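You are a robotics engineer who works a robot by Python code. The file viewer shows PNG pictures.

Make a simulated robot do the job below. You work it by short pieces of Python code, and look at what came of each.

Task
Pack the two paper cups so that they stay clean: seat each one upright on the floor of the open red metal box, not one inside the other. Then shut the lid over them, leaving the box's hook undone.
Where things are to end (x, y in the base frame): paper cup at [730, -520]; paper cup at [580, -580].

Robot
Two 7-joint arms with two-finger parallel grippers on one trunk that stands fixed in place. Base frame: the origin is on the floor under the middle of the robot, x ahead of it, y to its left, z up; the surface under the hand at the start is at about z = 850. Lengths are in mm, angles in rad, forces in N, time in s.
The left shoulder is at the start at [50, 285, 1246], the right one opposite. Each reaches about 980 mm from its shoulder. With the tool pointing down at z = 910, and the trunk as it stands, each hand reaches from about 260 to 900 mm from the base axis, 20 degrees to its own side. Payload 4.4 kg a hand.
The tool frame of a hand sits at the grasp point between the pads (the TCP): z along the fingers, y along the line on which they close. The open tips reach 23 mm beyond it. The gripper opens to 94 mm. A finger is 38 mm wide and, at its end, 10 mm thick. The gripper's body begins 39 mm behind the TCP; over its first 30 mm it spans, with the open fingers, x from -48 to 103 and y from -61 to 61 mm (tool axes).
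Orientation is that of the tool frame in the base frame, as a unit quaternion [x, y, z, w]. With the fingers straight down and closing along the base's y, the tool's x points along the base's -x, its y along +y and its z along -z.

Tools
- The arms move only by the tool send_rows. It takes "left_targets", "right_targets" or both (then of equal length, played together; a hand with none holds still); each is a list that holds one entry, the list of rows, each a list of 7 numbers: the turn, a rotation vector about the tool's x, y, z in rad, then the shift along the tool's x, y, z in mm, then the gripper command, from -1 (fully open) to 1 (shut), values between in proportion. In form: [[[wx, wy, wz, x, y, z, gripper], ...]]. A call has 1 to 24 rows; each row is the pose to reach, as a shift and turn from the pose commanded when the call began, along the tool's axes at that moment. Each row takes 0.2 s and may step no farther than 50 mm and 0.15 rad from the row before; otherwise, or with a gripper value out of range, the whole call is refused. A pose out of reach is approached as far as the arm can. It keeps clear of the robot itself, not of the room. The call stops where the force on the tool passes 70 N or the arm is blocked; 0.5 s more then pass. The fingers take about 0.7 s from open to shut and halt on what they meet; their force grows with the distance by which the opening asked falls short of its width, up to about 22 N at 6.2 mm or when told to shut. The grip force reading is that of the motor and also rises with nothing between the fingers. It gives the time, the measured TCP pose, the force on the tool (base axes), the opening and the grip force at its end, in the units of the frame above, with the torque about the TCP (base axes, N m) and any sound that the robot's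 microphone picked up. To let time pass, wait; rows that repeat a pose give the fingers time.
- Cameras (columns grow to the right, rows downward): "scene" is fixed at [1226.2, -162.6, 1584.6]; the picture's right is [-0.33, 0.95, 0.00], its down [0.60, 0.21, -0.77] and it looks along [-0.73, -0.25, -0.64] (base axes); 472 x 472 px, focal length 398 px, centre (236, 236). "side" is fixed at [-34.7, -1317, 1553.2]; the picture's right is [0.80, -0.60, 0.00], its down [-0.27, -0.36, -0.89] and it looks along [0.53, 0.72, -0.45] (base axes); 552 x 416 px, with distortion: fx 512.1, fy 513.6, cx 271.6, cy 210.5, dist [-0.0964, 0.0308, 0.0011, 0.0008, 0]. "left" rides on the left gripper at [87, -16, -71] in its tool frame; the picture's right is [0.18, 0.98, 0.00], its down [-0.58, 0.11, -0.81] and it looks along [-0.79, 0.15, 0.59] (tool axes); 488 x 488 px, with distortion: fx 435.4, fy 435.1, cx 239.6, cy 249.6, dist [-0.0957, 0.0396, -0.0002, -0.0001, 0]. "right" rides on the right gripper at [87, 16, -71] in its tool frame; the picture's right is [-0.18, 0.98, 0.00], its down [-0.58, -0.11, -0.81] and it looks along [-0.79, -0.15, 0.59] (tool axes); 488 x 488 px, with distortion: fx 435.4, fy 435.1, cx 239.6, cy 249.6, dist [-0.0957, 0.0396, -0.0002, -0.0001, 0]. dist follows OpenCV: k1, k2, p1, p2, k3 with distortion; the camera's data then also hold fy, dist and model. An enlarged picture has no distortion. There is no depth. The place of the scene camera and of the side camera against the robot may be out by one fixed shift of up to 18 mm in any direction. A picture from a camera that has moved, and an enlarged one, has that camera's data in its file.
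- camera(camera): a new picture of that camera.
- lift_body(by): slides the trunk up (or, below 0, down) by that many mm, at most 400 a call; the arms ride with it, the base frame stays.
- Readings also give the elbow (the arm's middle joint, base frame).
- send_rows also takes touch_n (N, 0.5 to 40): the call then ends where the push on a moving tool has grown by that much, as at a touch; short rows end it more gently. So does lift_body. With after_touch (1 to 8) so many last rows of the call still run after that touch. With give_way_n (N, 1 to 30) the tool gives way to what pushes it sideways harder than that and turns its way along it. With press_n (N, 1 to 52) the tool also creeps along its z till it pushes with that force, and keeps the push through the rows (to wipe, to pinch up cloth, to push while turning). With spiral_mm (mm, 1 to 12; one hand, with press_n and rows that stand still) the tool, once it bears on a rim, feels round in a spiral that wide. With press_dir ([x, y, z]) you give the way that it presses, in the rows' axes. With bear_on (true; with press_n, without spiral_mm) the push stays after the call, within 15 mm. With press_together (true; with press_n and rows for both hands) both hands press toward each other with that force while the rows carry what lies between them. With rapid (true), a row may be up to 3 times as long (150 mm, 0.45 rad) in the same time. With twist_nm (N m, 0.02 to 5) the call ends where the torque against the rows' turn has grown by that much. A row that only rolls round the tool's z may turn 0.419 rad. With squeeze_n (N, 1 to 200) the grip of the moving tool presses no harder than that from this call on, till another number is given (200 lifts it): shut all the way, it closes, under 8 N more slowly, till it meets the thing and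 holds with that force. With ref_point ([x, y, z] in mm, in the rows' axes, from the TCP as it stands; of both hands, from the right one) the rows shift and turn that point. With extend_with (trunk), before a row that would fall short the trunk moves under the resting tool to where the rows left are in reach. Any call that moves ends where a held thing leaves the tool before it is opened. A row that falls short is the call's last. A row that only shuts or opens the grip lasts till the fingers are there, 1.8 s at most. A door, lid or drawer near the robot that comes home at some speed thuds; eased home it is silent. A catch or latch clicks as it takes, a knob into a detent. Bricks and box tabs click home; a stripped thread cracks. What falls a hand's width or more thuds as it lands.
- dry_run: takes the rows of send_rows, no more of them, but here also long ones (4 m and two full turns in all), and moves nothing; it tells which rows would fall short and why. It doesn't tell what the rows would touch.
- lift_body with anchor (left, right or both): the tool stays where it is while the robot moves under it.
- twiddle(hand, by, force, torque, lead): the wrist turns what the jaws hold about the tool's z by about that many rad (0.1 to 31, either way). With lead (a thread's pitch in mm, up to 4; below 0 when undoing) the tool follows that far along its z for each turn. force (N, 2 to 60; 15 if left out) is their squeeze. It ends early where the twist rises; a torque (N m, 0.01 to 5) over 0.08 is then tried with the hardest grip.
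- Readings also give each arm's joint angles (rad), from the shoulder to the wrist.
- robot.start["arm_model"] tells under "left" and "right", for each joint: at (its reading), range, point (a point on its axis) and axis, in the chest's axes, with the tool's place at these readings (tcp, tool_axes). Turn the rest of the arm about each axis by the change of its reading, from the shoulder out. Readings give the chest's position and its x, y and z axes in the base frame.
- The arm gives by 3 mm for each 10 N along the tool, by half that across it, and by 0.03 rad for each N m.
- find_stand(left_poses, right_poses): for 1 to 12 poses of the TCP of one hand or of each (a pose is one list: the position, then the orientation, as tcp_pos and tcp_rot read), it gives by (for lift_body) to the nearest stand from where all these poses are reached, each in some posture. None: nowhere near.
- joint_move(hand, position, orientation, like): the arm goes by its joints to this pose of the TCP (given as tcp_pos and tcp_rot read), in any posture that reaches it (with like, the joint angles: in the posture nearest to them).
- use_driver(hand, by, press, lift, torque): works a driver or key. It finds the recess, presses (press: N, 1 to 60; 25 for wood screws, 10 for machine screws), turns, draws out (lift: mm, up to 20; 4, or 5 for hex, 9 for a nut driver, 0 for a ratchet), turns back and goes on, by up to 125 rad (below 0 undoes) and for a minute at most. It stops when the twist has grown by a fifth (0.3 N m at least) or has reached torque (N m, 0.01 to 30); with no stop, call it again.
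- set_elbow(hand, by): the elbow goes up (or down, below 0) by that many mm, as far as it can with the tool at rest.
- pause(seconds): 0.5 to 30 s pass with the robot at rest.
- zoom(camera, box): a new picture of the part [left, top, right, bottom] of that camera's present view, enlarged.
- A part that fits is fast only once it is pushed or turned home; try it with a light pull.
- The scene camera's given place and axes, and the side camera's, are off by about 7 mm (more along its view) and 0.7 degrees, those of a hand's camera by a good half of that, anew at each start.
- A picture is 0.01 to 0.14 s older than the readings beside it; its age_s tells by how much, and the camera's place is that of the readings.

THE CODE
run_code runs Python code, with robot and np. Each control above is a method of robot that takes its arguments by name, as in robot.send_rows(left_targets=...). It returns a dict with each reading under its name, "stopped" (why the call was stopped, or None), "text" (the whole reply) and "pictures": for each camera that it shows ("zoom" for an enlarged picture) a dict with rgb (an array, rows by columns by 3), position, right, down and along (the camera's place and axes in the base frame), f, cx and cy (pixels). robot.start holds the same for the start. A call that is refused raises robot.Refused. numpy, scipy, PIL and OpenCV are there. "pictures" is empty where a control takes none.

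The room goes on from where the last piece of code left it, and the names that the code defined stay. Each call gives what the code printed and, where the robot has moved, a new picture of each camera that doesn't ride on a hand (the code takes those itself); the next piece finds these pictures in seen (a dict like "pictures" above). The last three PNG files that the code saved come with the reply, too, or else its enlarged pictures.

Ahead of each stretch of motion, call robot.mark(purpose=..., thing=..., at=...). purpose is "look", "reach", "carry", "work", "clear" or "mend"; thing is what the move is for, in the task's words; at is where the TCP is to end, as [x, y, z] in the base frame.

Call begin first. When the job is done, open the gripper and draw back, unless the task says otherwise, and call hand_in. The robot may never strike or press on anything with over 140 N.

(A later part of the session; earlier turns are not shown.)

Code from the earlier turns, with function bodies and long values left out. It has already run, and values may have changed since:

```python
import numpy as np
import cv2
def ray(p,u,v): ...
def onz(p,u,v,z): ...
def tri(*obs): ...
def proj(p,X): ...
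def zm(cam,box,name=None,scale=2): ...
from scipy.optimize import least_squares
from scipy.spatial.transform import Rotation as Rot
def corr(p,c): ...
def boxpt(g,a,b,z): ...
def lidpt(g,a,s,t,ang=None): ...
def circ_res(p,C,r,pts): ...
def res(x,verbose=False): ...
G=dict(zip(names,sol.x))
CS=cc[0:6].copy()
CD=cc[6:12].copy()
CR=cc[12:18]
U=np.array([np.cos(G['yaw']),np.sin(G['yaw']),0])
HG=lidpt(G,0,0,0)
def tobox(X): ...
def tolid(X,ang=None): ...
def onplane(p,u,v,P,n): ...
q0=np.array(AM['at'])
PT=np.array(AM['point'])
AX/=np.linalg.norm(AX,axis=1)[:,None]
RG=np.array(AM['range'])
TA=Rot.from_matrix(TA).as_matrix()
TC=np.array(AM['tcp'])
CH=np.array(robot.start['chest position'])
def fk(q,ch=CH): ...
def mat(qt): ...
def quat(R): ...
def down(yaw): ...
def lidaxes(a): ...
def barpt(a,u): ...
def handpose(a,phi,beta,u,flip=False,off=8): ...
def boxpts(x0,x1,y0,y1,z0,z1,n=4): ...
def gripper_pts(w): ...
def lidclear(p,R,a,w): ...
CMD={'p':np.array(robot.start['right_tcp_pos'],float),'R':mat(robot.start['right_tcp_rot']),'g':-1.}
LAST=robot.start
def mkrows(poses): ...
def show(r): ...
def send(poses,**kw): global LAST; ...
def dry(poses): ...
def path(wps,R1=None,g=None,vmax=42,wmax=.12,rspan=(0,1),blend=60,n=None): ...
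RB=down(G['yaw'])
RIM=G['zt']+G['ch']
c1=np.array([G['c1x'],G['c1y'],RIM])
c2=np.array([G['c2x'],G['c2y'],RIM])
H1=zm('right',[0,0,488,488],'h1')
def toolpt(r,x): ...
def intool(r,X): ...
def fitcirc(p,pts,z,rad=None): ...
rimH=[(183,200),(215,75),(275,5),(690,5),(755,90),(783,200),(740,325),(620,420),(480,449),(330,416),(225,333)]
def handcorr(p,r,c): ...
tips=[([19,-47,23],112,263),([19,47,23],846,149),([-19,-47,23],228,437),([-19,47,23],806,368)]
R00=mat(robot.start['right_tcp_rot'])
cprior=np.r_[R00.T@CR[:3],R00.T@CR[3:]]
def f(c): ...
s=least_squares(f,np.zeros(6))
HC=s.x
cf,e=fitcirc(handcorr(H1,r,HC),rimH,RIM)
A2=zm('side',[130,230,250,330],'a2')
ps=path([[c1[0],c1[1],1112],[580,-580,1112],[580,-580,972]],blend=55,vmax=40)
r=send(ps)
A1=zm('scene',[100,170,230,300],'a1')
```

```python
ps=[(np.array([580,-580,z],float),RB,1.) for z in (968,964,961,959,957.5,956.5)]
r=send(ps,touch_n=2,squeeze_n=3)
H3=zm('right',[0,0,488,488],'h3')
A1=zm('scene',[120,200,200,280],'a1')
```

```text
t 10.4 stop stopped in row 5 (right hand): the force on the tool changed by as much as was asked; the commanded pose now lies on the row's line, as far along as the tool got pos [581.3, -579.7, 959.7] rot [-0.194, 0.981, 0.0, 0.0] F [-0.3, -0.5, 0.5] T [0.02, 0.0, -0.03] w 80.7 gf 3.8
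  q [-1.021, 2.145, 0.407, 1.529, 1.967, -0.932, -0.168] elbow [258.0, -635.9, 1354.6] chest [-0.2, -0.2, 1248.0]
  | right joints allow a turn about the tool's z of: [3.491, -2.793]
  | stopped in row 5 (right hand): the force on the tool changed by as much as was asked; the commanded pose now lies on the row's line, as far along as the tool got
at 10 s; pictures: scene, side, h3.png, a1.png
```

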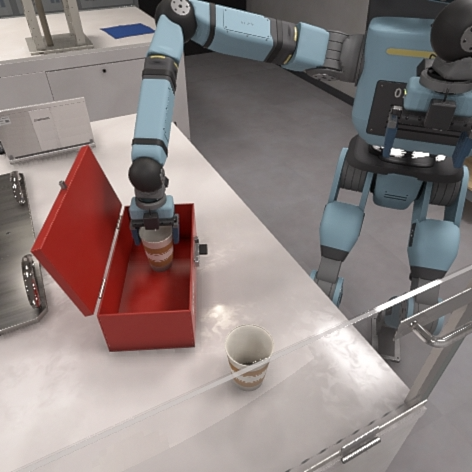

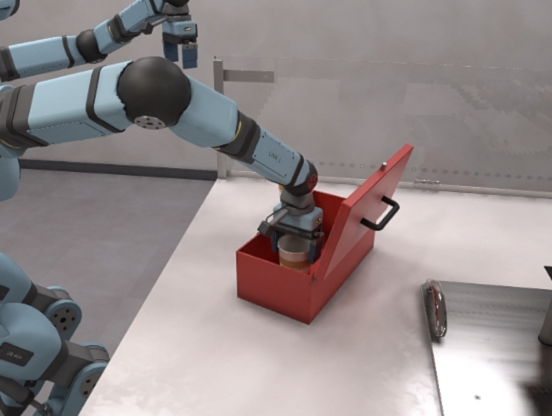

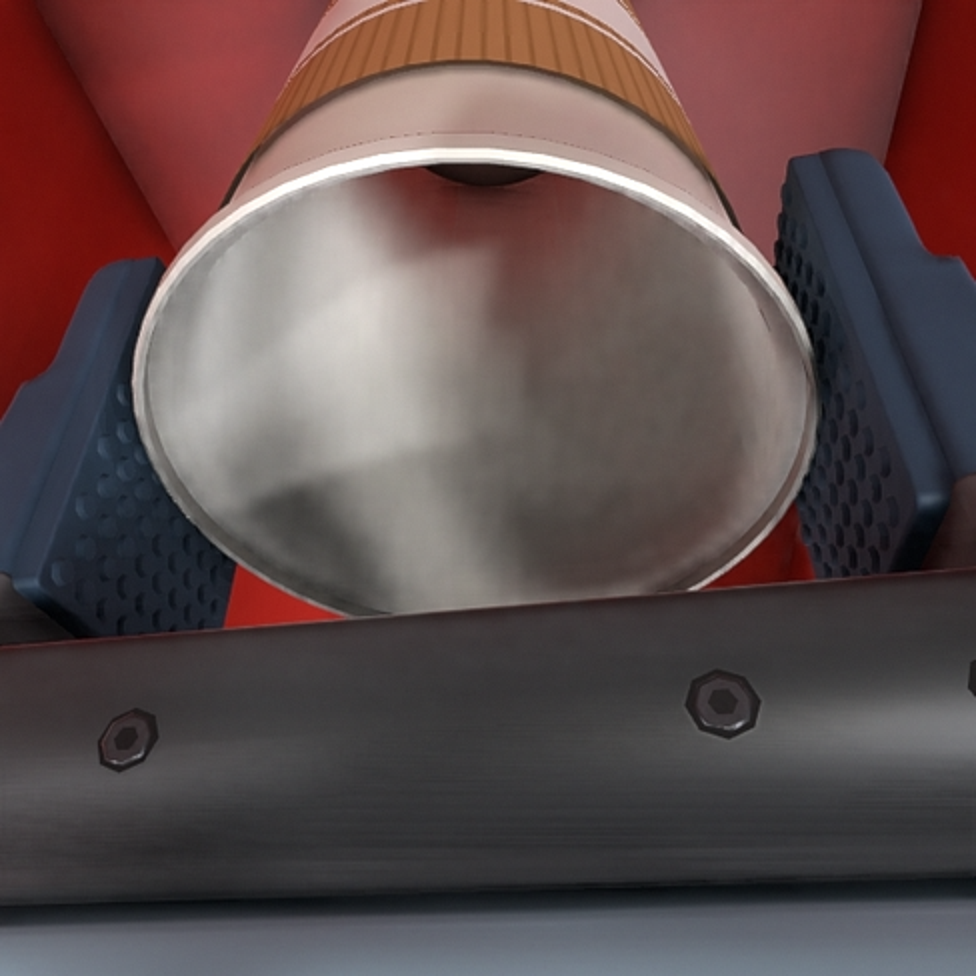

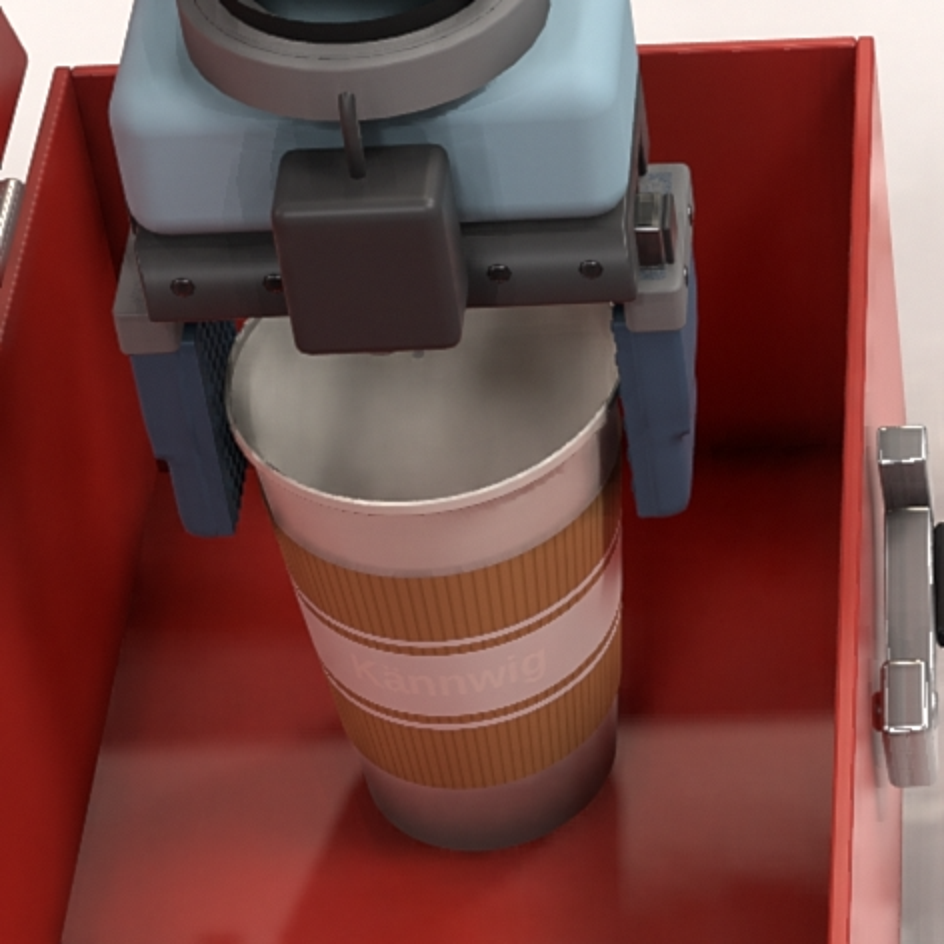

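```python
robot.mark(purpose='clear',thing='paper cup',at=[581,-580,1030])
r=send([(CMD['p'],CMD['R'],-1.)])
H3=zm('right',[0,0,488,488],'h3')
A1=zm('scene',[120,200,200,280],'a1')
```

```text
t 11.0 stop None pos [581.2, -579.6, 959.7] rot [-0.189, 0.982, 0.0, 0.001] F [0.0, -0.2, 0.4] T [0.01, -0.03, 0.0] w 93.8 gf 0.1
  q [-1.021, 2.145, 0.405, 1.529, 1.967, -0.93, -0.157] elbow [258.0, -635.9, 1354.6] chest [-0.1, -0.2, 1248.0]
  | right joints allow a turn about the tool's z of: [3.491, -2.793]
at 11 s; pictures: scene, side, h3.png, a1.png
```

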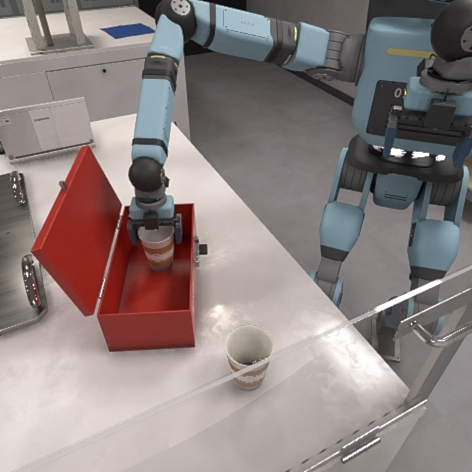

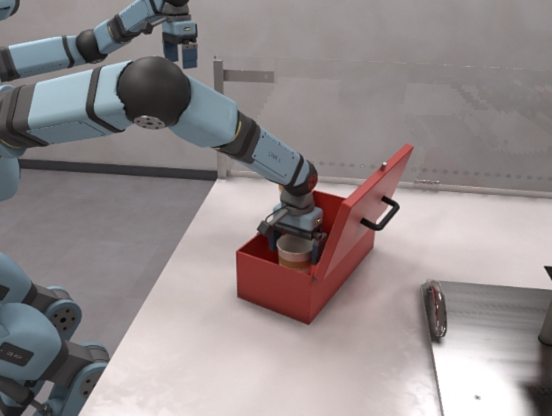

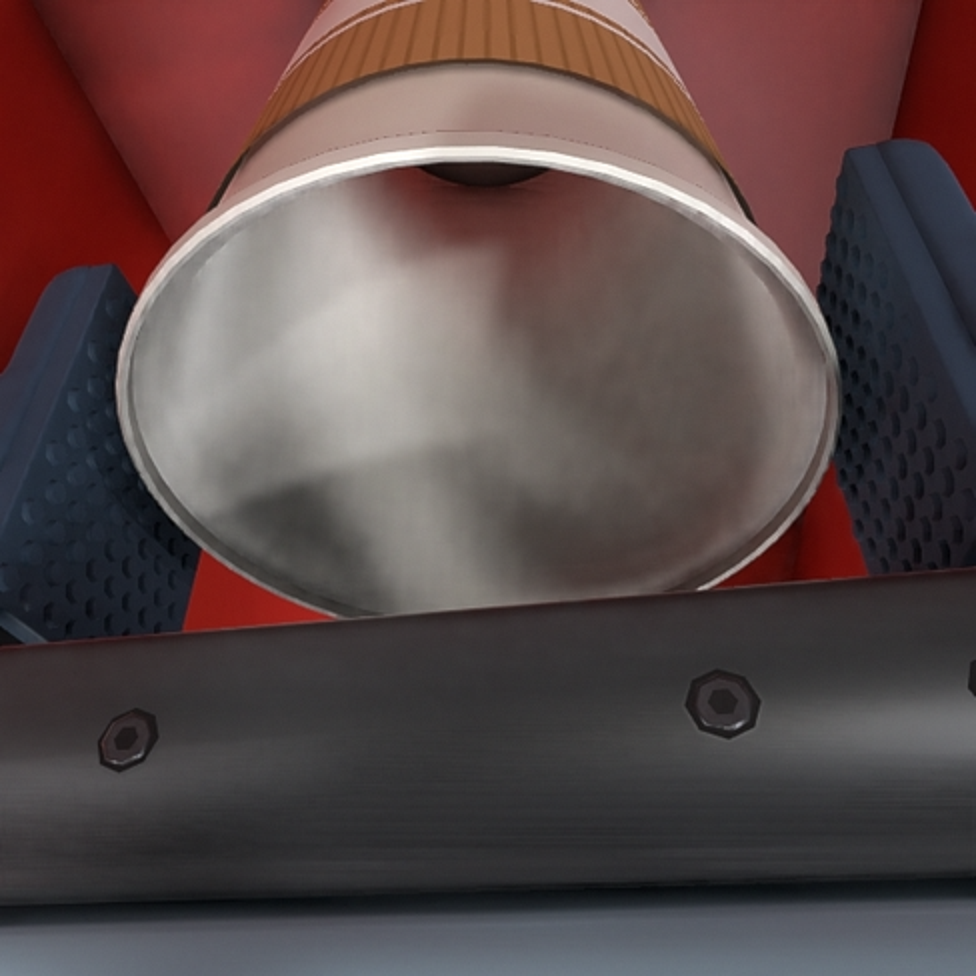

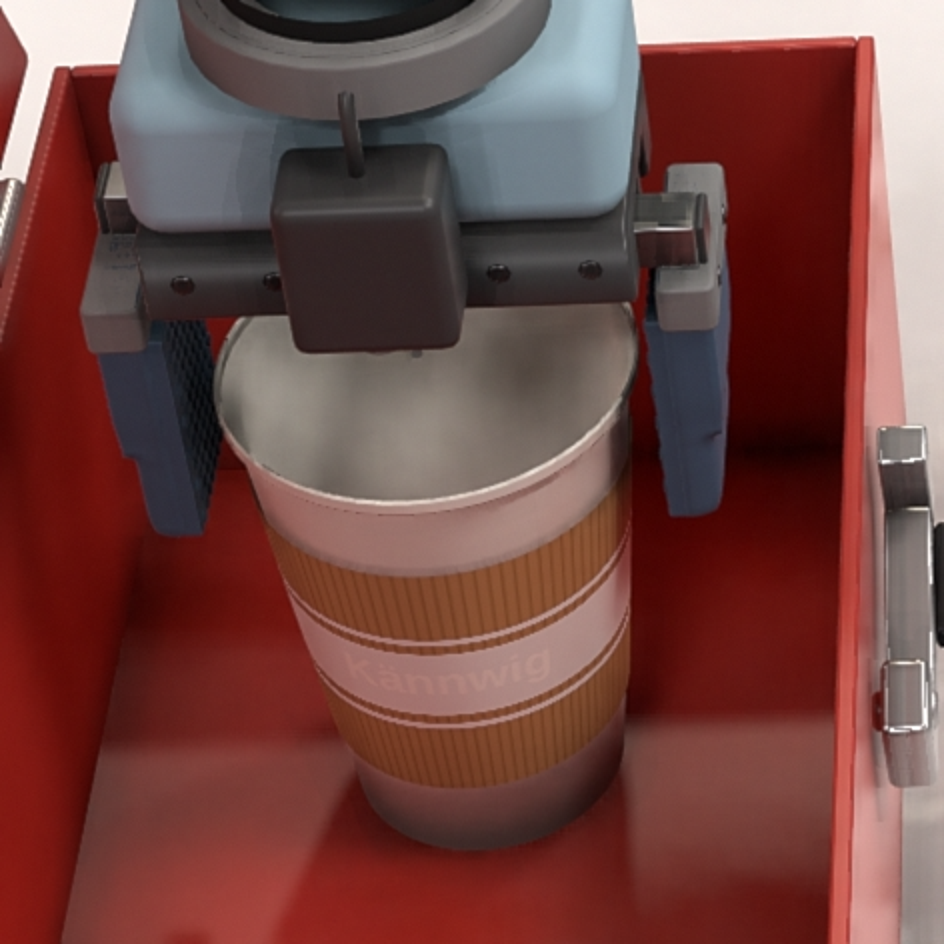

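```python
CMD['p']=np.array([580,-580,960.]);CMD['R']=RB
robot.mark(purpose='reach',thing='paper cup',at=[float(x) for x in c2+[0,0,-6]])
ps=[(np.array([580,-580,z],float),RB,-1.) for z in (966,980,1000)]
p_keep=CMD['p'].copy();CMD['p']=np.array([580,-580,1000.])
rest=path([[580,-580,1045],[c2[0],c2[1],1045],c2+[0,0,37]],blend=42,vmax=44)
CMD['p']=p_keep
ps=ps+rest[1:]
print(len(ps),[p[0].round().tolist() for p in ps])
r=send(ps)
H1=zm('right',[0,0,488,488],'h1')
A1=zm('scene',[195,270,315,390],'a1')
A2=zm('side',[245,125,345,215],'a2')
```

```text
15 [[580.0, -580.0, 966.0], [580.0, -580.0, 980.0], [580.0, -580.0, 1000.0], [587.0, -571.0, 1035.0], [610.0, -541.0, 1045.0], [635.0, -508.0, 1045.0], [660.0, -475.0, 1045.0], [685.0, -443.0, 1045.0], [710.0, -410.0, 1045.0], [734.0, -377.0, 1045.0], [759.0, -344.0, 1045.0], [784.0, -312.0, 1045.0], [808.0, -281.0, 1035.0], [814.0, -273.0, 1009.0], [814.0, -272.0, 1000.0]]
t 13.5 stop None pos [727.6, -385.1, 1044.9] rot [-0.189, 0.982, 0.0, 0.0] F [-0.1, 0.0, 0.1] T [-0.03, -0.03, 0.0] w 93.8 gf 0.1
  q [-1.166, 2.564, 0.681, 1.255, 2.155, -1.108, -0.003] elbow [385.4, -502.7, 1378.0] chest [-0.1, -0.7, 1250.4]
  | right hand out of reach, approached as far as the arm can: row 10 (row 10: joint 1, 2 at its end (1 is at the shoulder); short by 11.0 mm and 0.0 rad)
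  | right joints allow a turn about the tool's z of: [2.967, -2.967]
at 13 s; pictures: scene, side, h1.png, a1.png, a2.png
```

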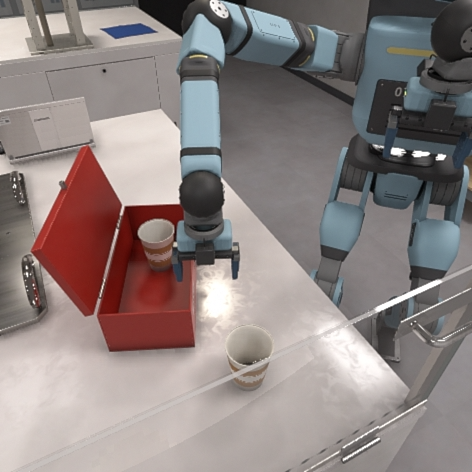

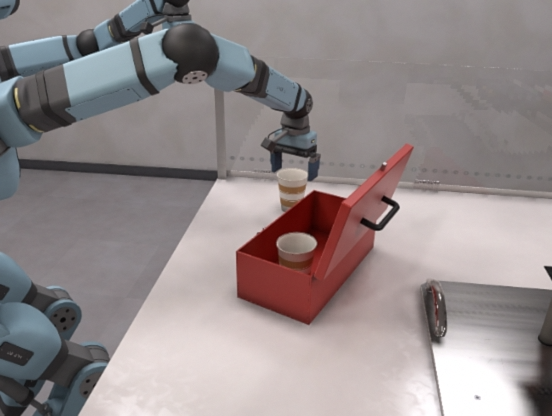

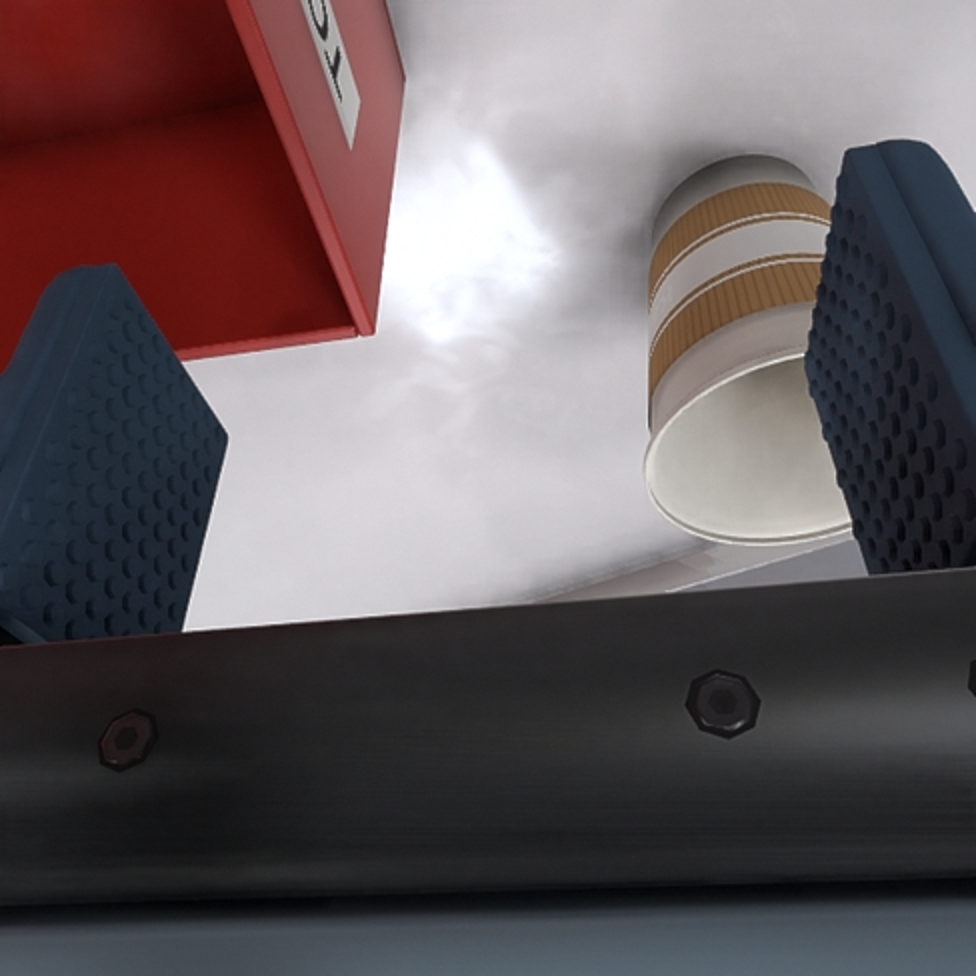

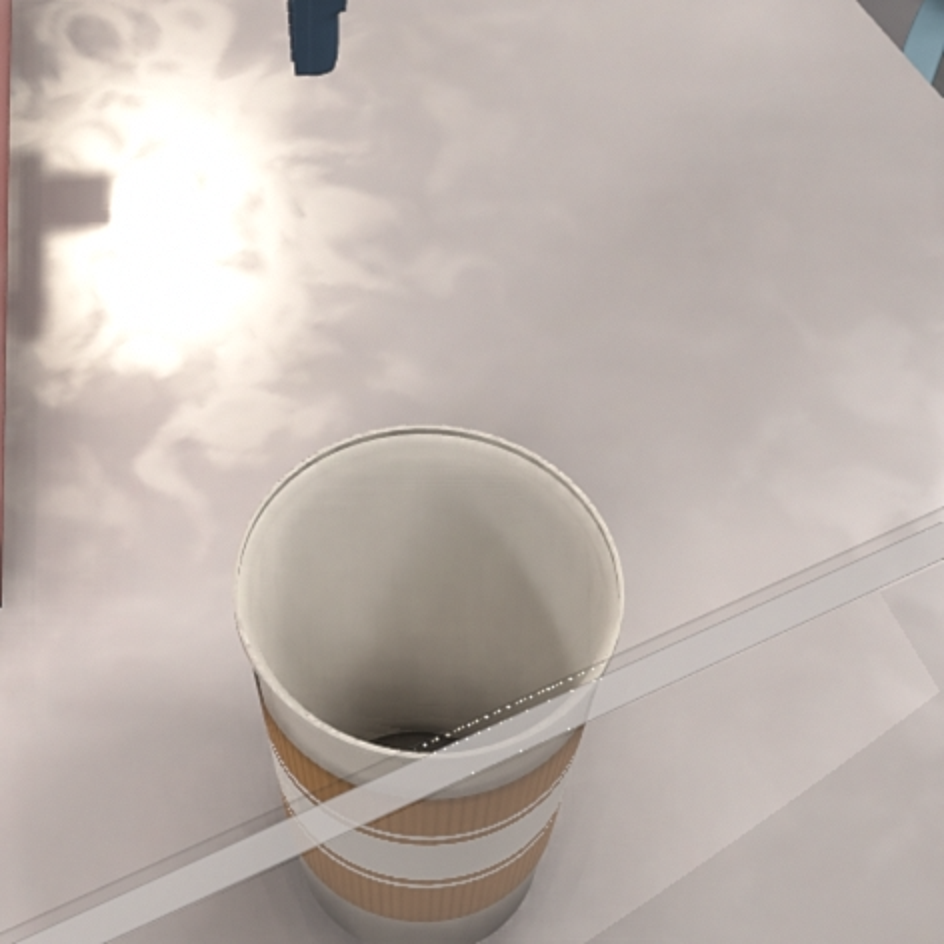

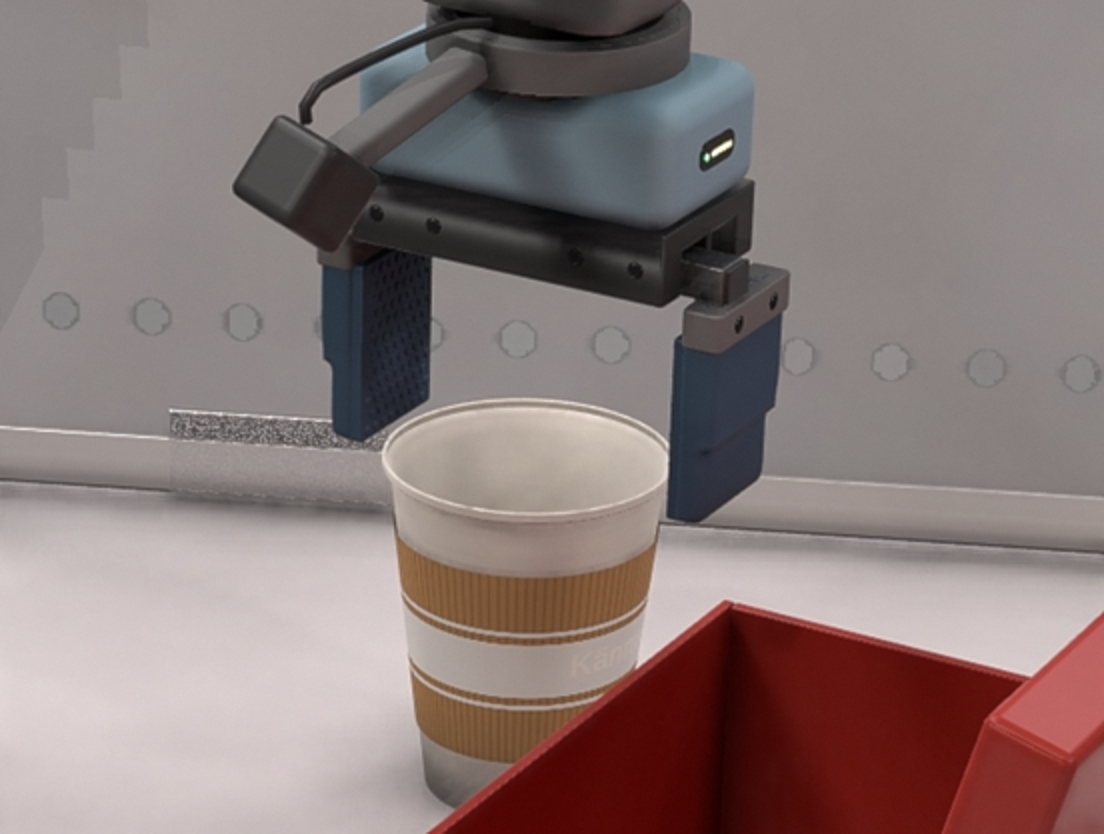

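```python
CMD['p']=np.array(r['right_tcp_pos'],float);CMD['R']=RB
dry([(c2+[0,0,80],RB,-1),(c2+[0,0,-6],RB,-1)])
qc=np.array(r['right_joint angles']);print(fk(qc)[0],r['right_tcp_pos'])
def ik(p,R,qi,wq=None,extra=None,ch=CH):
    def f(q):
        P,Rr,pts=fk(q,ch)
        e=np.r_[P-p,300*Rot.from_matrix(R.T@Rr).as_rotvec(),0.5*(q-qi)]
        return e if extra is None else np.r_[e,extra(q,pts)]
    s=least_squares(f,np.clip(qi,RG[:,0]+.021,RG[:,1]-.021),bounds=(RG[:,0]+.02,RG[:,1]-.02))
    return s.x,np.linalg.norm(s.fun[:6])
def sweep(qa,qb,n=21):
    out=[fk(qa+(qb-qa)*t) for t in np.linspace(0,1,n)]
    P=np.array([o[0] for o in out]);d=P[-1]-P[0];d/=np.linalg.norm(d)
    dev=np.linalg.norm((P-P[0])-np.outer((P-P[0])@d,d),axis=1).max()
    tilt=max(np.degrees(np.arccos(-o[1][2,2])) for o in out)
    cl=min(min(lidclear(o[0],o[1],G['ang'],94).values()) for o in out)
    return round(dev),P[:,2].min().round(),P[:,2].max().round(),round(tilt),cl
for p in [(400,-500,1100),(430,-500,1100),(400,-450,1100),(350,-480,1100),(450,-450,1100),(400,-500,1150)]:
    for q1 in (-0.6,0,0.5,1.0):
        qb,e=ik(np.array(p,float),RB,np.array([q1,1.3,-1.0-q1*.7,1.9,1.2,-1.5,0]),extra=lambda q,pts:[100*(q[0]-q1)])
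        print(p,qb.round(2),round(e,1),fk(qb)[2][3].round(),sweep(qc,qb))
```

```text
right hand would fall short: row 1, 2 (row 1: joint 1, 2 at its end (1 is at the shoulder); short by 142.0 mm and 0.0 rad; another posture of the arm reaches the last pose; with extend_with the robot looks for a place from which the rows are in reach)
[ 727.83838504 -384.52236905 1042.61659219] [727.6, -385.1, 1044.9]
(400, -500, 1100) [-0.6   1.52  0.67  2.19  1.58 -1.65  0.2 ] 0.0 [  57. -705. 1231.] (59, np.float64(1043.0), np.float64(1100.0), 6, 131.3)
(400, -500, 1100) [ 0.    1.97 -0.2   2.19  1.8  -1.19  0.15] 0.0 [  69. -673. 1406.] (103, np.float64(1043.0), np.float64(1131.0), 8, 113.5)
(400, -500, 1100) [ 0.5   1.64 -0.49  2.19  1.62 -1.54  0.2 ] 0.0 [  56. -704. 1272.] (170, np.float64(1043.0), np.float64(1167.0), 11, 65.3)
(400, -500, 1100) [ 1.    1.61 -0.97  2.19  1.61 -1.58  0.2 ] 0.0 [  56. -705. 1256.] (217, np.float64(1043.0), np.float64(1200.0), 13, 51.5)
(430, -500, 1100) [-0.6   1.64  0.61  2.12  1.62 -1.55  0.2 ] 0.0 [  85. -703. 1270.] (55, np.float64(1043.0), np.float64(1100.0), 5, 130.5)
(430, -500, 1100) [-0.05  1.74  0.    2.13  1.68 -1.42  0.17] 10.1 [  73. -699. 1314.] (108, np.float64(1043.0), np.float64(1131.0), 7, 98.5)
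(430, -500, 1100) [ 0.5   1.48 -0.41  2.12  1.55 -1.69  0.2 ] 0.0 [  87. -702. 1215.] (174, np.float64(1043.0), np.float64(1167.0), 10, 49.5)
(430, -500, 1100) [ 1.    1.52 -0.94  2.12  1.58 -1.63  0.2 ] 0.0 [  86. -703. 1237.] (216, np.float64(1043.0), np.float64(1199.0), 13, 45.2)
(400, -450, 1100) [-0.6   1.65  0.61  2.26  1.63 -1.53  0.35] 0.0 [  89. -702. 1276.] (55, np.float64(1043.0), np.float64(1100.0), 6, 150.1)
(400, -450, 1100) [-0.08  1.82  0.    2.27  1.71 -1.33  0.31] 10.4 [  77. -692. 1349.] (103, np.float64(1043.0), np.float64(1121.0), 7, 126.9)
(400, -450, 1100) [ 0.5   1.45 -0.4   2.26  1.55 -1.71  0.35] 0.0 [  93. -701. 1205.] (189, np.float64(1043.0), np.float64(1155.0), 9, 69.3)
(400, -450, 1100) [ 1.    1.51 -0.94  2.26  1.58 -1.64  0.35] 0.0 [  91. -703. 1234.] (237, np.float64(1043.0), np.float64(1187.0), 12, 47.4)
(350, -480, 1100) [-0.21  2.55 -0.38  2.31  2.22 -0.59 -0.1 ] 15.9 [ 138. -526. 1579.] (34, np.float64(1043.0), np.float64(1088.0), 7, 168.7)
(350, -480, 1100) [ 0.    2.29 -0.37  2.34  1.95 -0.86  0.1 ] 0.0 [  68. -607. 1517.] (81, np.float64(1043.0), np.float64(1120.0), 10, 148.0)
(350, -480, 1100) [ 0.5   1.82 -0.57  2.34  1.69 -1.38  0.24] 0.0 [  20. -694. 1336.] (166, np.float64(1043.0), np.float64(1164.0), 12, 91.4)
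(350, -480, 1100) [ 1.    1.72 -1.    2.34  1.63 -1.52  0.25] 0.0 [  17. -703. 1280.] (221, np.float64(1043.0), np.float64(1198.0), 14, 66.6)
(450, -450, 1100) [-0.6   1.86  0.52  2.13  1.72 -1.36  0.31] 0.0 [ 136. -685. 1342.] (47, np.float64(1043.0), np.float64(1100.0), 4, 152.1)
(450, -450, 1100) [ 0.33  1.12 -0.08  2.17  1.35 -1.99  0.25] 23.9 [ 127. -662. 1080.] (191, np.float64(1043.0), np.float64(1141.0), 9, 47.8)
(450, -450, 1100) [ 0.51  1.15 -0.27  2.13  1.39 -1.99  0.29] 0.7 [ 152. -666. 1103.] (209, np.float64(1043.0), np.float64(1154.0), 9, 39.0)
(450, -450, 1100) [ 1.    1.38 -0.9   2.13  1.54 -1.72  0.33] 0.0 [ 137. -694. 1205.] (244, np.float64(1043.0), np.float64(1186.0), 11, 29.6)
(400, -500, 1150) [-0.6   1.55  0.79  2.18  1.67 -1.74  0.21] 0.0 [  63. -705. 1242.] (45, np.float64(1043.0), np.float64(1150.0), 6, 148.5)
(400, -500, 1150) [ 0.    2.24 -0.23  2.18  2.06 -1.04  0.  ] 0.0 [  69. -616. 1505.] (76, np.float64(1043.0), np.float64(1161.0), 8, 148.8)
(400, -500, 1150) [ 0.5   1.63 -0.35  2.18  1.7  -1.67  0.2 ] 0.0 [  58. -704. 1270.] (151, np.float64(1043.0), np.float64(1189.0), 9, 84.0)
(400, -500, 1150) [ 1.    1.6  -0.83  2.18  1.68 -1.71  0.21] 0.0 [  60. -705. 1256.] (194, np.float64(1043.0), np.float64(1218.0), 11, 71.8)
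at 13 s; pictures: scene, side
```

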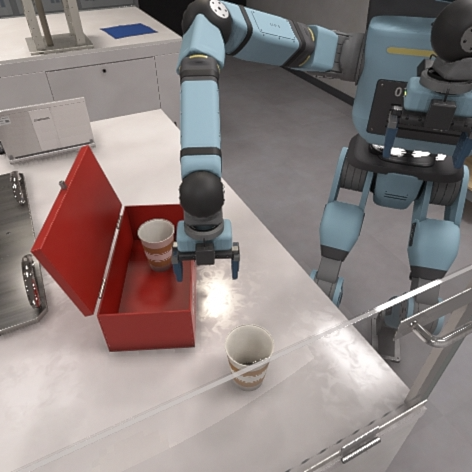

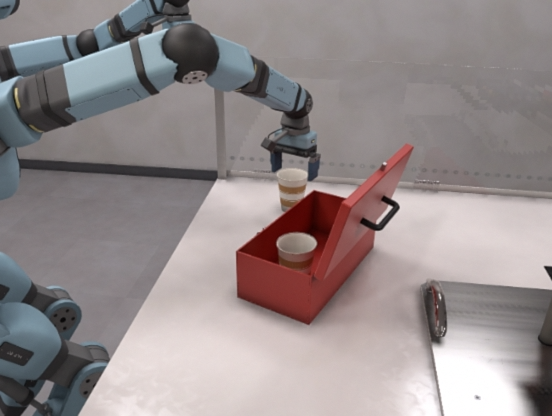

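```python
from scipy.optimize import minimize
pG=c2+[0,0,60]
goals=[]
for ez in (1130,1180,1230,1280):
    qg,e=ik(pG,RB,np.array([1.4,.3,-1.4,.7,1.2,-1.5,0.3]),extra=lambda q,pts:[pts[3][2]-ez])
    print(ez,qg.round(2),round(e,1),fk(qg)[2][3].round());goals.append(qg)
qG=goals[2]
def liddist(X,a=None):
    a=G['ang'] if a is None else a
    s,n=lidaxes(a);X=np.atleast_2d(X)-HG;L=np.c_[X@U,X@s,X@n]
    d=np.maximum(np.abs(L-[0,G['LW']/2+8,G['LT']/2])-[G['L']/2,G['LW']/2+8,G['LT']/2],0);return np.linalg.norm(d,axis=1)
GP=np.array([[x,y,z] for x in(-25,25) for y in(-61,61) for z in(23,-95)]+[[112,16,-70],[0,0,-161]])
def leg(qa,qb,n=11):
    out=[fk(qa+(qb-qa)*t) for t in np.linspace(0,1,n)]
    P=np.array([o[0] for o in out]);d=P[-1]-P[0];d/=np.linalg.norm(d)
    dev=np.linalg.norm((P-P[0])-np.outer((P-P[0])@d,d),axis=1).max()
    ln=np.linalg.norm(np.diff(P,axis=0),axis=1).sum()
    rot=sum(np.linalg.norm(Rot.from_matrix(a[1].T@b[1]).as_rotvec()) for a,b in zip(out,out[1:]))
    cl=min(liddist(GP@o[1].T+o[0]).min() for o in out)
    zm_=min((GP@o[1].T+o[0])[:,2].min() for o in out)
    return ln,rot,dev,cl,zm_,P
def cost(qb):
    c=0
    for i,(a,b) in enumerate(((qc,qb),(qb,qG))):
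        ln,rot,dev,cl,z,P=leg(a,b)
        c+=ln+150*rot+.2*max(0,dev-130)**2+.2*max(0,110-cl)**2+.5*max(0,(1015,998)[i]-z)**2
    return c+1e4*np.sum(np.maximum(0,RG[:,0]+.15-qb)**2+np.maximum(0,qb-RG[:,1]+.15)**2)
s=minimize(cost,np.array([0.1,1.5,-0.1,2.19,1.6,-1.6,0.2]),method='BFGS',options={'maxiter':40})
qB=s.x;print(s.fun,qB.round(2),fk(qB)[0].round(),np.round(quat(fk(qB)[1]),3),fk(qB)[2][3].round())
for a,b in ((qc,qB),(qB,qG)):
    o=leg(a,b);print(np.round(o[:5],1));print(o[5].round().tolist())
```

```text
1130 [ 1.25  0.31 -0.91  0.82  0.96 -1.74 -0.03] 0.0 [ 437. -396. 1130.]
1180 [ 1.39  0.37 -1.31  0.82  1.31 -1.6   0.04] 0.0 [ 442. -420. 1180.]
1230 [ 1.53  0.38 -1.68  0.82  1.63 -1.46  0.05] 0.0 [ 446. -423. 1230.]
1280 [ 1.68  0.34 -2.07  0.82  1.97 -1.31  0.02] 0.0 [ 450. -408. 1280.]
1441.7527540109609 [ 0.92  1.54 -0.29  2.17  1.54 -1.86  0.14] [ 411. -518. 1307.] [-0.2    0.956 -0.121  0.177] [  76. -704. 1251.]
[5.8740e+02 7.0000e-01 1.3400e+02 1.0620e+02 1.0196e+03]
[[728.0, -385.0, 1043.0], [701.0, -458.0, 1126.0], [658.0, -519.0, 1193.0], [606.0, -567.0, 1241.0], [553.0, -599.0, 1271.0], [506.0, -617.0, 1284.0], [468.0, -619.0, 1288.0], [442.0, -609.0, 1287.0], [426.0, -587.0, 1287.0], [417.0, -556.0, 1293.0], [411.0, -518.0, 1307.0]]
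[575.1   1.   59.7 170.2 991.7]
[[411.0, -518.0, 1307.0], [464.0, -519.0, 1275.0], [517.0, -509.0, 1238.0], [568.0, -488.0, 1198.0], [616.0, -459.0, 1159.0], [659.0, -423.0, 1120.0], [696.0, -386.0, 1085.0], [728.0, -350.0, 1055.0], [758.0, -318.0, 1033.0], [786.0, -292.0, 1021.0], [814.0, -272.0, 1023.0]]
at 13 s; pictures: none, as the robot has not moved
```

```python
qG=goals[1]
def cost(qb):
    c=0
    for i,(a,b) in enumerate(((qc,qb),(qb,qG))):
        ln,rot,dev,cl,z,P=leg(a,b)
        c+=ln+100*rot+.2*max(0,dev-140)**2+.2*max(0,90-cl)**2+.5*max(0,(1015,996)[i]-z)**2
    return c+1e4*np.sum(np.maximum(0,RG[:,0]+.15-qb)**2+np.maximum(0,qb-RG[:,1]+.15)**2)
for st in ([-.5,1.5,.5,2.19,1.6,-1.6,0.2],[0.3,1.2,-0.1,2.19,1.4,-1.8,0.2],[0.6,1.9,-0.5,2.19,1.7,-1.4,0.2]):
    s=minimize(cost,np.array(st),method='BFGS',options={'maxiter':40})
    qb=s.x;print(s.fun,qb.round(2),fk(qb)[0].round(),np.round(quat(fk(qb)[1]),3),fk(qb)[2][3].round())
    for a,b in ((qc,qb),(qb,qG)):
        o=leg(a,b);print('  ',np.round(o[:5],1))
# three legs, tool down all the way
pM=np.array([410,-505,1075.])
qa,e=ik(pM,RB,np.array([-.8,1.57,.8,2.15,1.6,-1.55,.2]),extra=lambda q,pts:[100*(q[0]+.8)]);print(qa.round(2),e)
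qb,e=ik(pM,RB,np.array([1.2,1.57,-1.2,2.15,1.6,-1.55,.2]),extra=lambda q,pts:[100*(q[0]-1.2)]);print(qb.round(2),e)
for a,b in ((qc,qa),(qa,qb),(qb,qG)):
    o=leg(a,b);print('  ',np.round(o[:5],1),o[5].round().tolist())
```

```text
1232.9876488593711 [ 0.61  1.35 -0.05  2.23  1.41 -1.86  0.2 ] [ 436. -482. 1254.] [-0.212  0.952 -0.088  0.201] [ 119. -694. 1183.]
   [5.4460e+02 7.0000e-01 1.4220e+02 8.8800e+01 1.0196e+03]
   [5.177e+02 9.000e-01 6.520e+01 1.710e+02 9.911e+02]
1232.9876435379679 [ 0.61  1.35 -0.05  2.23  1.41 -1.86  0.2 ] [ 436. -482. 1254.] [-0.212  0.952 -0.088  0.201] [ 119. -694. 1183.]
   [5.4460e+02 7.0000e-01 1.4220e+02 8.8800e+01 1.0196e+03]
   [5.177e+02 9.000e-01 6.520e+01 1.710e+02 9.911e+02]
1232.987643537965 [ 0.61  1.35 -0.05  2.23  1.41 -1.86  0.2 ] [ 436. -482. 1254.] [-0.212  0.952 -0.088  0.201] [ 119. -694. 1183.]
   [5.4460e+02 7.0000e-01 1.4220e+02 8.8800e+01 1.0196e+03]
   [5.177e+02 9.000e-01 6.520e+01 1.710e+02 9.911e+02]
[-0.8   1.55  0.78  2.16  1.55 -1.56  0.19] 7.014009781009934e-05
[ 1.2   1.59 -1.23  2.16  1.56 -1.54  0.19] 6.037378534830558e-05
   [3.5670e+02 2.0000e-01 4.4100e+01 1.2960e+02 1.0196e+03] [[728.0, -385.0, 1043.0], [696.0, -417.0, 1048.0], [662.0, -443.0, 1052.0], [628.0, -465.0, 1056.0], [594.0, -482.0, 1060.0], [561.0, -495.0, 1063.0], [528.0, -504.0, 1066.0], [497.0, -509.0, 1069.0], [466.0, -510.0, 1071.0], [437.0, -509.0, 1073.0], [410.0, -505.0, 1075.0]]
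   [  13.4    0.     4.4  181.  1051.4] [[410.0, -505.0, 1075.0], [411.0, -503.0, 1075.0], [412.0, -501.0, 1075.0], [413.0, -500.0, 1075.0], [413.0, -500.0, 1075.0], [413.0, -500.0, 1075.0], [413.0, -500.0, 1076.0], [413.0, -501.0, 1076.0], [412.0, -503.0, 1076.0], [411.0, -504.0, 1076.0], [410.0, -505.0, 1075.0]]
   [5.002e+02 1.000e-01 7.480e+01 1.313e+02 1.000e+03] [[410.0, -505.0, 1075.0], [464.0, -505.0, 1069.0], [517.0, -498.0, 1062.0], [568.0, -487.0, 1055.0], [616.0, -469.0, 1048.0], [661.0, -447.0, 1042.0], [701.0, -419.0, 1036.0], [738.0, -387.0, 1032.0], [769.0, -352.0, 1028.0], [794.0, -313.0, 1025.0], [814.0, -272.0, 1023.0]]
at 13 s; pictures: none, as the robot has not moved
```

```python
def jm(p,R,like):
    global LAST
    r=robot.joint_move(hand='right',position=[float(x) for x in p],orientation=quat(R),like=[float(x) for x in like]);LAST=r;show(r)
    CMD['p']=np.array(p,float) if r['stopped'] is None else np.array(r['right_tcp_pos'],float)
    CMD['R']=R if r['stopped'] is None else mat(r['right_tcp_rot'])
    return r
pM=np.array([415,-500,1090.])
qa,e=ik(pM,RB,np.array([-.7,1.57,.7,2.15,1.6,-1.55,.2]),extra=lambda q,pts:[100*(q[0]+.7)]);print(qa.round(2),e,np.round(leg(qc,qa)[:5],1))
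qb,e=ik(pM,RB,np.array([1.1,1.5,-1.1,2.15,1.6,-1.55,.2]),extra=lambda q,pts:[100*(q[0]-1.1)]);print(qb.round(2),e)
robot.mark(purpose='mend',thing='paper cup',at=[float(x) for x in pM])
r=jm(pM,RB,qa)
qn=np.array(r['right_joint angles'])
if r['stopped'] is None and leg(qn,qb)[0]<80:
    r=jm(pM,RB,qb)
```

```text
[-0.7   1.58  0.71  2.15  1.58 -1.58  0.2 ] 4.0789392350750466e-05 [3.5590e+02 2.0000e-01 4.9100e+01 1.2990e+02 1.0196e+03]
[ 1.1   1.57 -1.08  2.15  1.58 -1.58  0.2 ] 4.549358745732205e-05
t 16.5 stop None pos [414.8, -498.8, 1090.3] rot [-0.192, 0.981, -0.001, -0.002] F [-0.5, -0.4, 0.6] T [0.01, 0.04, 0.0] w 93.8 gf 0.0
  q [-0.641, 1.578, 0.648, 2.155, 1.581, -1.578, 0.202] elbow [71.2, -705.3, 1252.4] chest [-0.0, -0.7, 1248.9]
t 20.9 stop None pos [415.1, -499.2, 1090.2] rot [-0.192, 0.981, 0.0, -0.003] F [-0.1, 0.1, 0.5] T [0.02, -0.02, 0.01] w 93.8 gf 0.1
  q [-0.641, 1.578, 0.648, 2.154, 1.581, -1.578, 0.201] elbow [71.2, -705.3, 1252.4] chest [-0.0, -0.7, 1248.9]
at 21 s; pictures: scene, side
```

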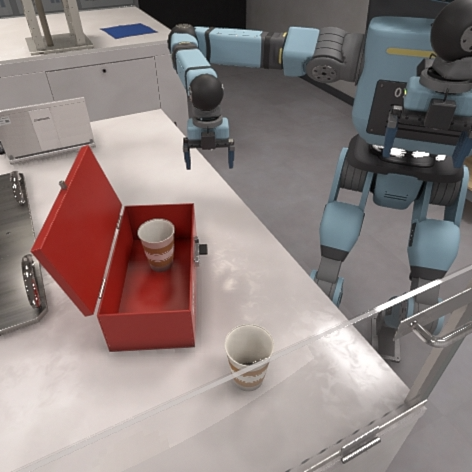

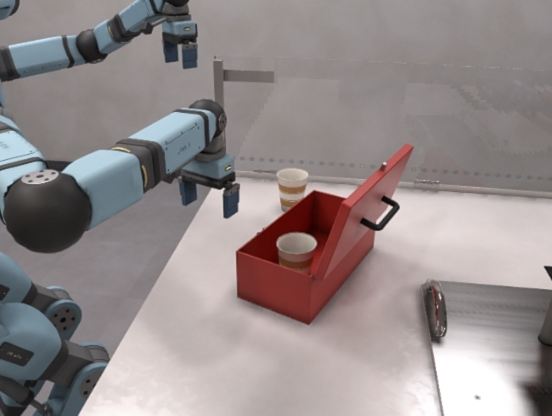

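```python
print(r['text'])
qn=np.array(r['right_joint angles'])
print(fk(qn,np.array(r['chest position']))[0])
dry([(c2+[0,0,90],RB,-1)])
pG=c2+[0,0,90]
for ez in (1100,1150,1200,1250):
    qg,e=ik(pG,RB,np.array([1.4,.3,-1.4,.7,1.2,-1.5,0.3]),extra=lambda q,pts:[pts[3][2]-ez])
    o=leg(qn,qg);print(ez,qg.round(2),round(e,1),np.round(o[:5],1),o[5].round().tolist())
```

```text
clock: 20.9
left_tcp_pos: [593.0, -60.8, 1284.5]
left_tcp_rot: [-0.001, 1.0, 0.0, 0.0]
left_wrist_force: [-0.1, 0.5, 0.2]
left_torque: [0.02, -0.01, 0.0]
left_grip_width: 94.1
left_gripper_force: 0.1
left_joint angles: [1.621, 0.035, -1.134, 1.318, 1.508, -2.007, 1.281]
left_elbow: [470.5, 280.3, 1277.2]
right_tcp_pos: [415.1, -499.2, 1090.2]
right_tcp_rot: [-0.192, 0.981, 0.0, -0.003]
right_wrist_force: [-0.1, 0.1, 0.5]
right_torque: [0.02, -0.02, 0.01]
right_grip_width: 93.8
right_gripper_force: 0.1
right_joint angles: [-0.641, 1.578, 0.648, 2.154, 1.581, -1.578, 0.201]
right_elbow: [71.2, -705.3, 1252.4]
trunk travel left (down, up): [-327.0, 237.0]
chest position: [-0.0, -0.7, 1248.9]
chest axes: [[1.0, 0.0, 0.0], [0.0, 1.0, 0.0], [0.0, 0.0, 1.0]]
[ 415.00422042 -500.69472964 1090.65101154]
right hand would fall short: row 1 (row 1: joint 1, 2 at its end (1 is at the shoulder); short by 119.0 mm and 0.0 rad; another posture of the arm reaches the last pose; with extend_with the robot looks for a place from which the rows are in reach)
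1100 [ 1.17  0.17 -0.46  0.84  0.52 -1.91 -0.16] 0.0 [812.9   1.2 240.3   0.  870.4] [[414.0, -500.0, 1089.0], [433.0, -570.0, 1082.0], [447.0, -626.0, 1058.0], [465.0, -658.0, 1019.0], [496.0, -662.0, 975.0], [542.0, -639.0, 935.0], [601.0, -591.0, 911.0], [665.0, -523.0, 909.0], [727.0, -443.0, 934.0], [778.0, -357.0, 983.0], [814.0, -272.0, 1053.0]]
1150 [ 1.3   0.32 -0.96  0.84  1.02 -1.76 -0.01] 0.0 [746.4   1.2 211.   21.2 857.9] [[414.0, -500.0, 1089.0], [430.0, -559.0, 1072.0], [445.0, -600.0, 1039.0], [468.0, -618.0, 997.0], [503.0, -609.0, 953.0], [552.0, -576.0, 919.0], [609.0, -524.0, 902.0], [669.0, -460.0, 906.0], [725.0, -392.0, 933.0], [775.0, -328.0, 983.0], [814.0, -272.0, 1053.0]]
1200 [ 1.44  0.38 -1.35  0.84  1.36 -1.62  0.05] 0.0 [722.8   1.3 198.8  44.7 840.6] [[414.0, -500.0, 1089.0], [427.0, -551.0, 1064.0], [442.0, -582.0, 1025.0], [468.0, -587.0, 979.0], [506.0, -567.0, 935.0], [555.0, -525.0, 903.0], [610.0, -469.0, 889.0], [666.0, -408.0, 897.0], [720.0, -350.0, 926.0], [770.0, -304.0, 977.0], [814.0, -272.0, 1053.0]]
1250 [ 1.59  0.39 -1.71  0.84  1.67 -1.48  0.06] 0.0 [727.7   1.5 198.9  72.1 819.1] [[414.0, -500.0, 1089.0], [424.0, -544.0, 1056.0], [439.0, -564.0, 1010.0], [466.0, -557.0, 959.0], [505.0, -524.0, 915.0], [553.0, -472.0, 885.0], [605.0, -411.0, 874.0], [658.0, -352.0, 883.0], [710.0, -307.0, 912.0], [763.0, -280.0, 967.0], [814.0, -272.0, 1053.0]]
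at 21 s; pictures: scene, side
```

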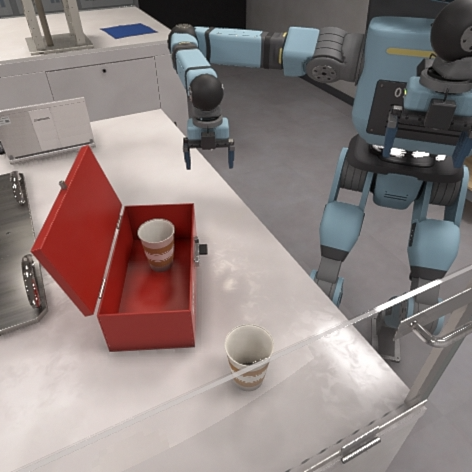

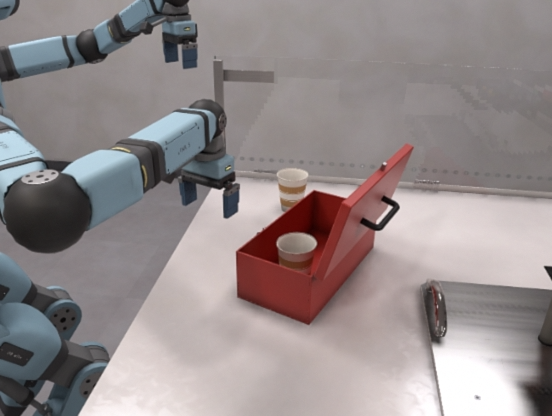

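```python
robot.mark(purpose='mend',thing='paper cup',at=[float(x) for x in pM])
r=robot.set_elbow(hand='right',by=-90);LAST=r;show(r)
dry([(c2+[0,0,90],RB,-1),(c2+[0,0,-6],RB,-1)])
```

```text
t 21.4 stop None pos [415.2, -499.2, 1090.2] rot [-0.192, 0.981, 0.0, -0.003] F [0.3, -0.2, -0.2] T [-0.03, 0.02, 0.02] w 93.8 gf 0.0
  q [-0.641, 1.578, 0.648, 2.154, 1.581, -1.578, 0.201] elbow [71.2, -705.3, 1252.4] chest [-0.0, -0.7, 1248.9]
  | right hand out of reach, approached as far as the arm can: row 1
right hand would fall short: row 1, 2 (row 1: joint 1, 2 at its end (1 is at the shoulder); short by 119.0 mm and 0.0 rad; another posture of the arm reaches the last pose; with extend_with the robot looks for a place from which the rows are in reach)
at 21 s; pictures: scene, side
```

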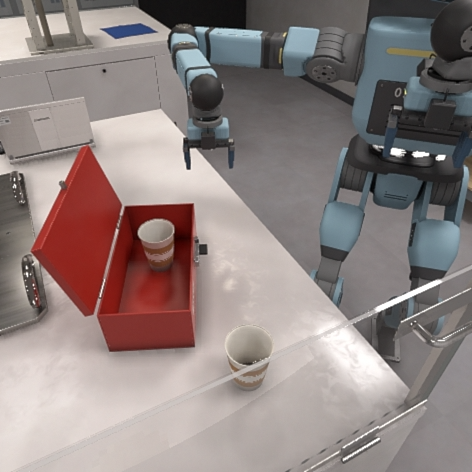

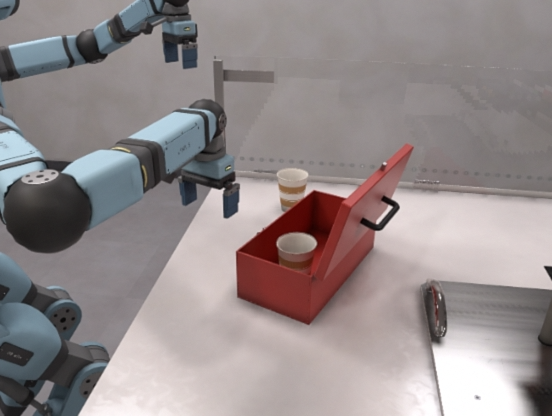

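```python
def fkJ(q,ch=CH):
    R=np.eye(3);t=np.zeros(3);pts=[];ax=[]
    for i in range(7):
        pts.append(R@PT[i]+t+ch);ax.append(R@AX[i])
        Ri=cv2.Rodrigues(AX[i]*(q[i]-q0[i]))[0]
        t=t+R@(PT[i]-Ri@PT[i]);R=R@Ri
    P=R@TC+t+ch;pts=np.array(pts);ax=np.array(ax)
    return P,R@TA,np.r_[np.cross(ax,P-pts).T/1000,ax.T],pts
def follow(q,poses,sub=4,ch=CH,W=None,log=None):
    q=np.array(q,float);P,R,J,_=fkJ(q,ch);worst=0
    for ps_ in poses:
        p1,R1=np.array(ps_[0],float),ps_[1];P,R,J,_=fkJ(q,ch);rv=cv2.Rodrigues(R1@R.T)[0].ravel()
        n=max(sub,int(np.linalg.norm(p1-P)/10))
        for k in range(1,n+1):
            pk=P+(p1-P)*k/n;Rk=cv2.Rodrigues(rv*k/n)[0]@R
            for it in range(4):
                Pc,Rc,J,pts=fkJ(q,ch);e=np.r_[(pk-Pc)/1000,cv2.Rodrigues(Rk@Rc.T)[0].ravel()]
                w=np.ones(7) if W is None else np.array(W,float)
                for _ in range(3):
                    dq=w*(J.T@np.linalg.solve((J*w)@J.T+1e-5*np.eye(6),e))
                    bad=((q+dq<RG[:,0])|(q+dq>RG[:,1]))&(w>0)
                    if not bad.any():break
                    w=np.where(bad,0,w)
                q=np.clip(q+dq,RG[:,0],RG[:,1])
        Pc,Rc,J,pts=fkJ(q,ch);worst=max(worst,np.linalg.norm(Pc-p1))
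        if log is not None:log.append((q.copy(),pts,Pc,Rc))
    return q,worst
qs=follow(q0,[(c1+[0,0,36],RB)])[0];print(qs.round(2),'real [0.204, 1.913, -0.689, 2.257, 1.55, -0.998, 0.155]')
qs=follow([0.152,1.831,-0.712,2.227,1.442,-0.977,0.199],[([337,-529,1090],RB),([370,-535,1112],RB),([550,-573,1112],RB),([580,-580,1080],RB),([580,-580,972],RB)])[0];print(qs.round(2),'real [-0.995, 2.138, 0.401, 1.539, 1.965, -0.949, -0.164]')
qs=follow(qc,[fk(qc+(qa-qc)*t)[:2] for t in np.linspace(0.05,1,20)])[0];print(qs.round(2),'real',qn)
```

```text
[ 0.2   1.92 -0.68  2.26  1.56 -0.99  0.15] real [0.204, 1.913, -0.689, 2.257, 1.55, -0.998, 0.155]
[-0.98  2.14  0.39  1.54  1.98 -0.95 -0.17] real [-0.995, 2.138, 0.401, 1.539, 1.965, -0.949, -0.164]
[-0.05  1.71 -0.02  2.15  1.65 -1.43  0.19] real [-0.641  1.578  0.648  2.154  1.581 -1.578  0.201]
at 21 s; pictures: none, as the robot has not moved
```

```python
import time
t0=time.time()
pN=np.array(r['right_tcp_pos']);CHn=np.array(r['chest position'])
res_=[]
for x in (300,350,400,450):
  for y in (-480,-420,-360,-300):
    for z in (940,1000,1060):
        via=np.array([x,y,z],float);log=[]
        q,w=follow(qn,[(via,RB),([600,-300,1040],RB),(c2+[0,0,60],RB)],ch=CHn,log=log)
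        L=np.linalg.norm(via-pN)+np.linalg.norm(via-[600,-300,1040])
        if w<2:res_.append((round(L),via.tolist(),log[0][0].round(2).tolist(),q.round(2).tolist(),log[-1][1][3].round().tolist()))
for x in sorted(res_)[:20]:print(x)
print(time.time()-t0)
```

```text
7.298599481582642
at 21 s; pictures: none, as the robot has not moved
```

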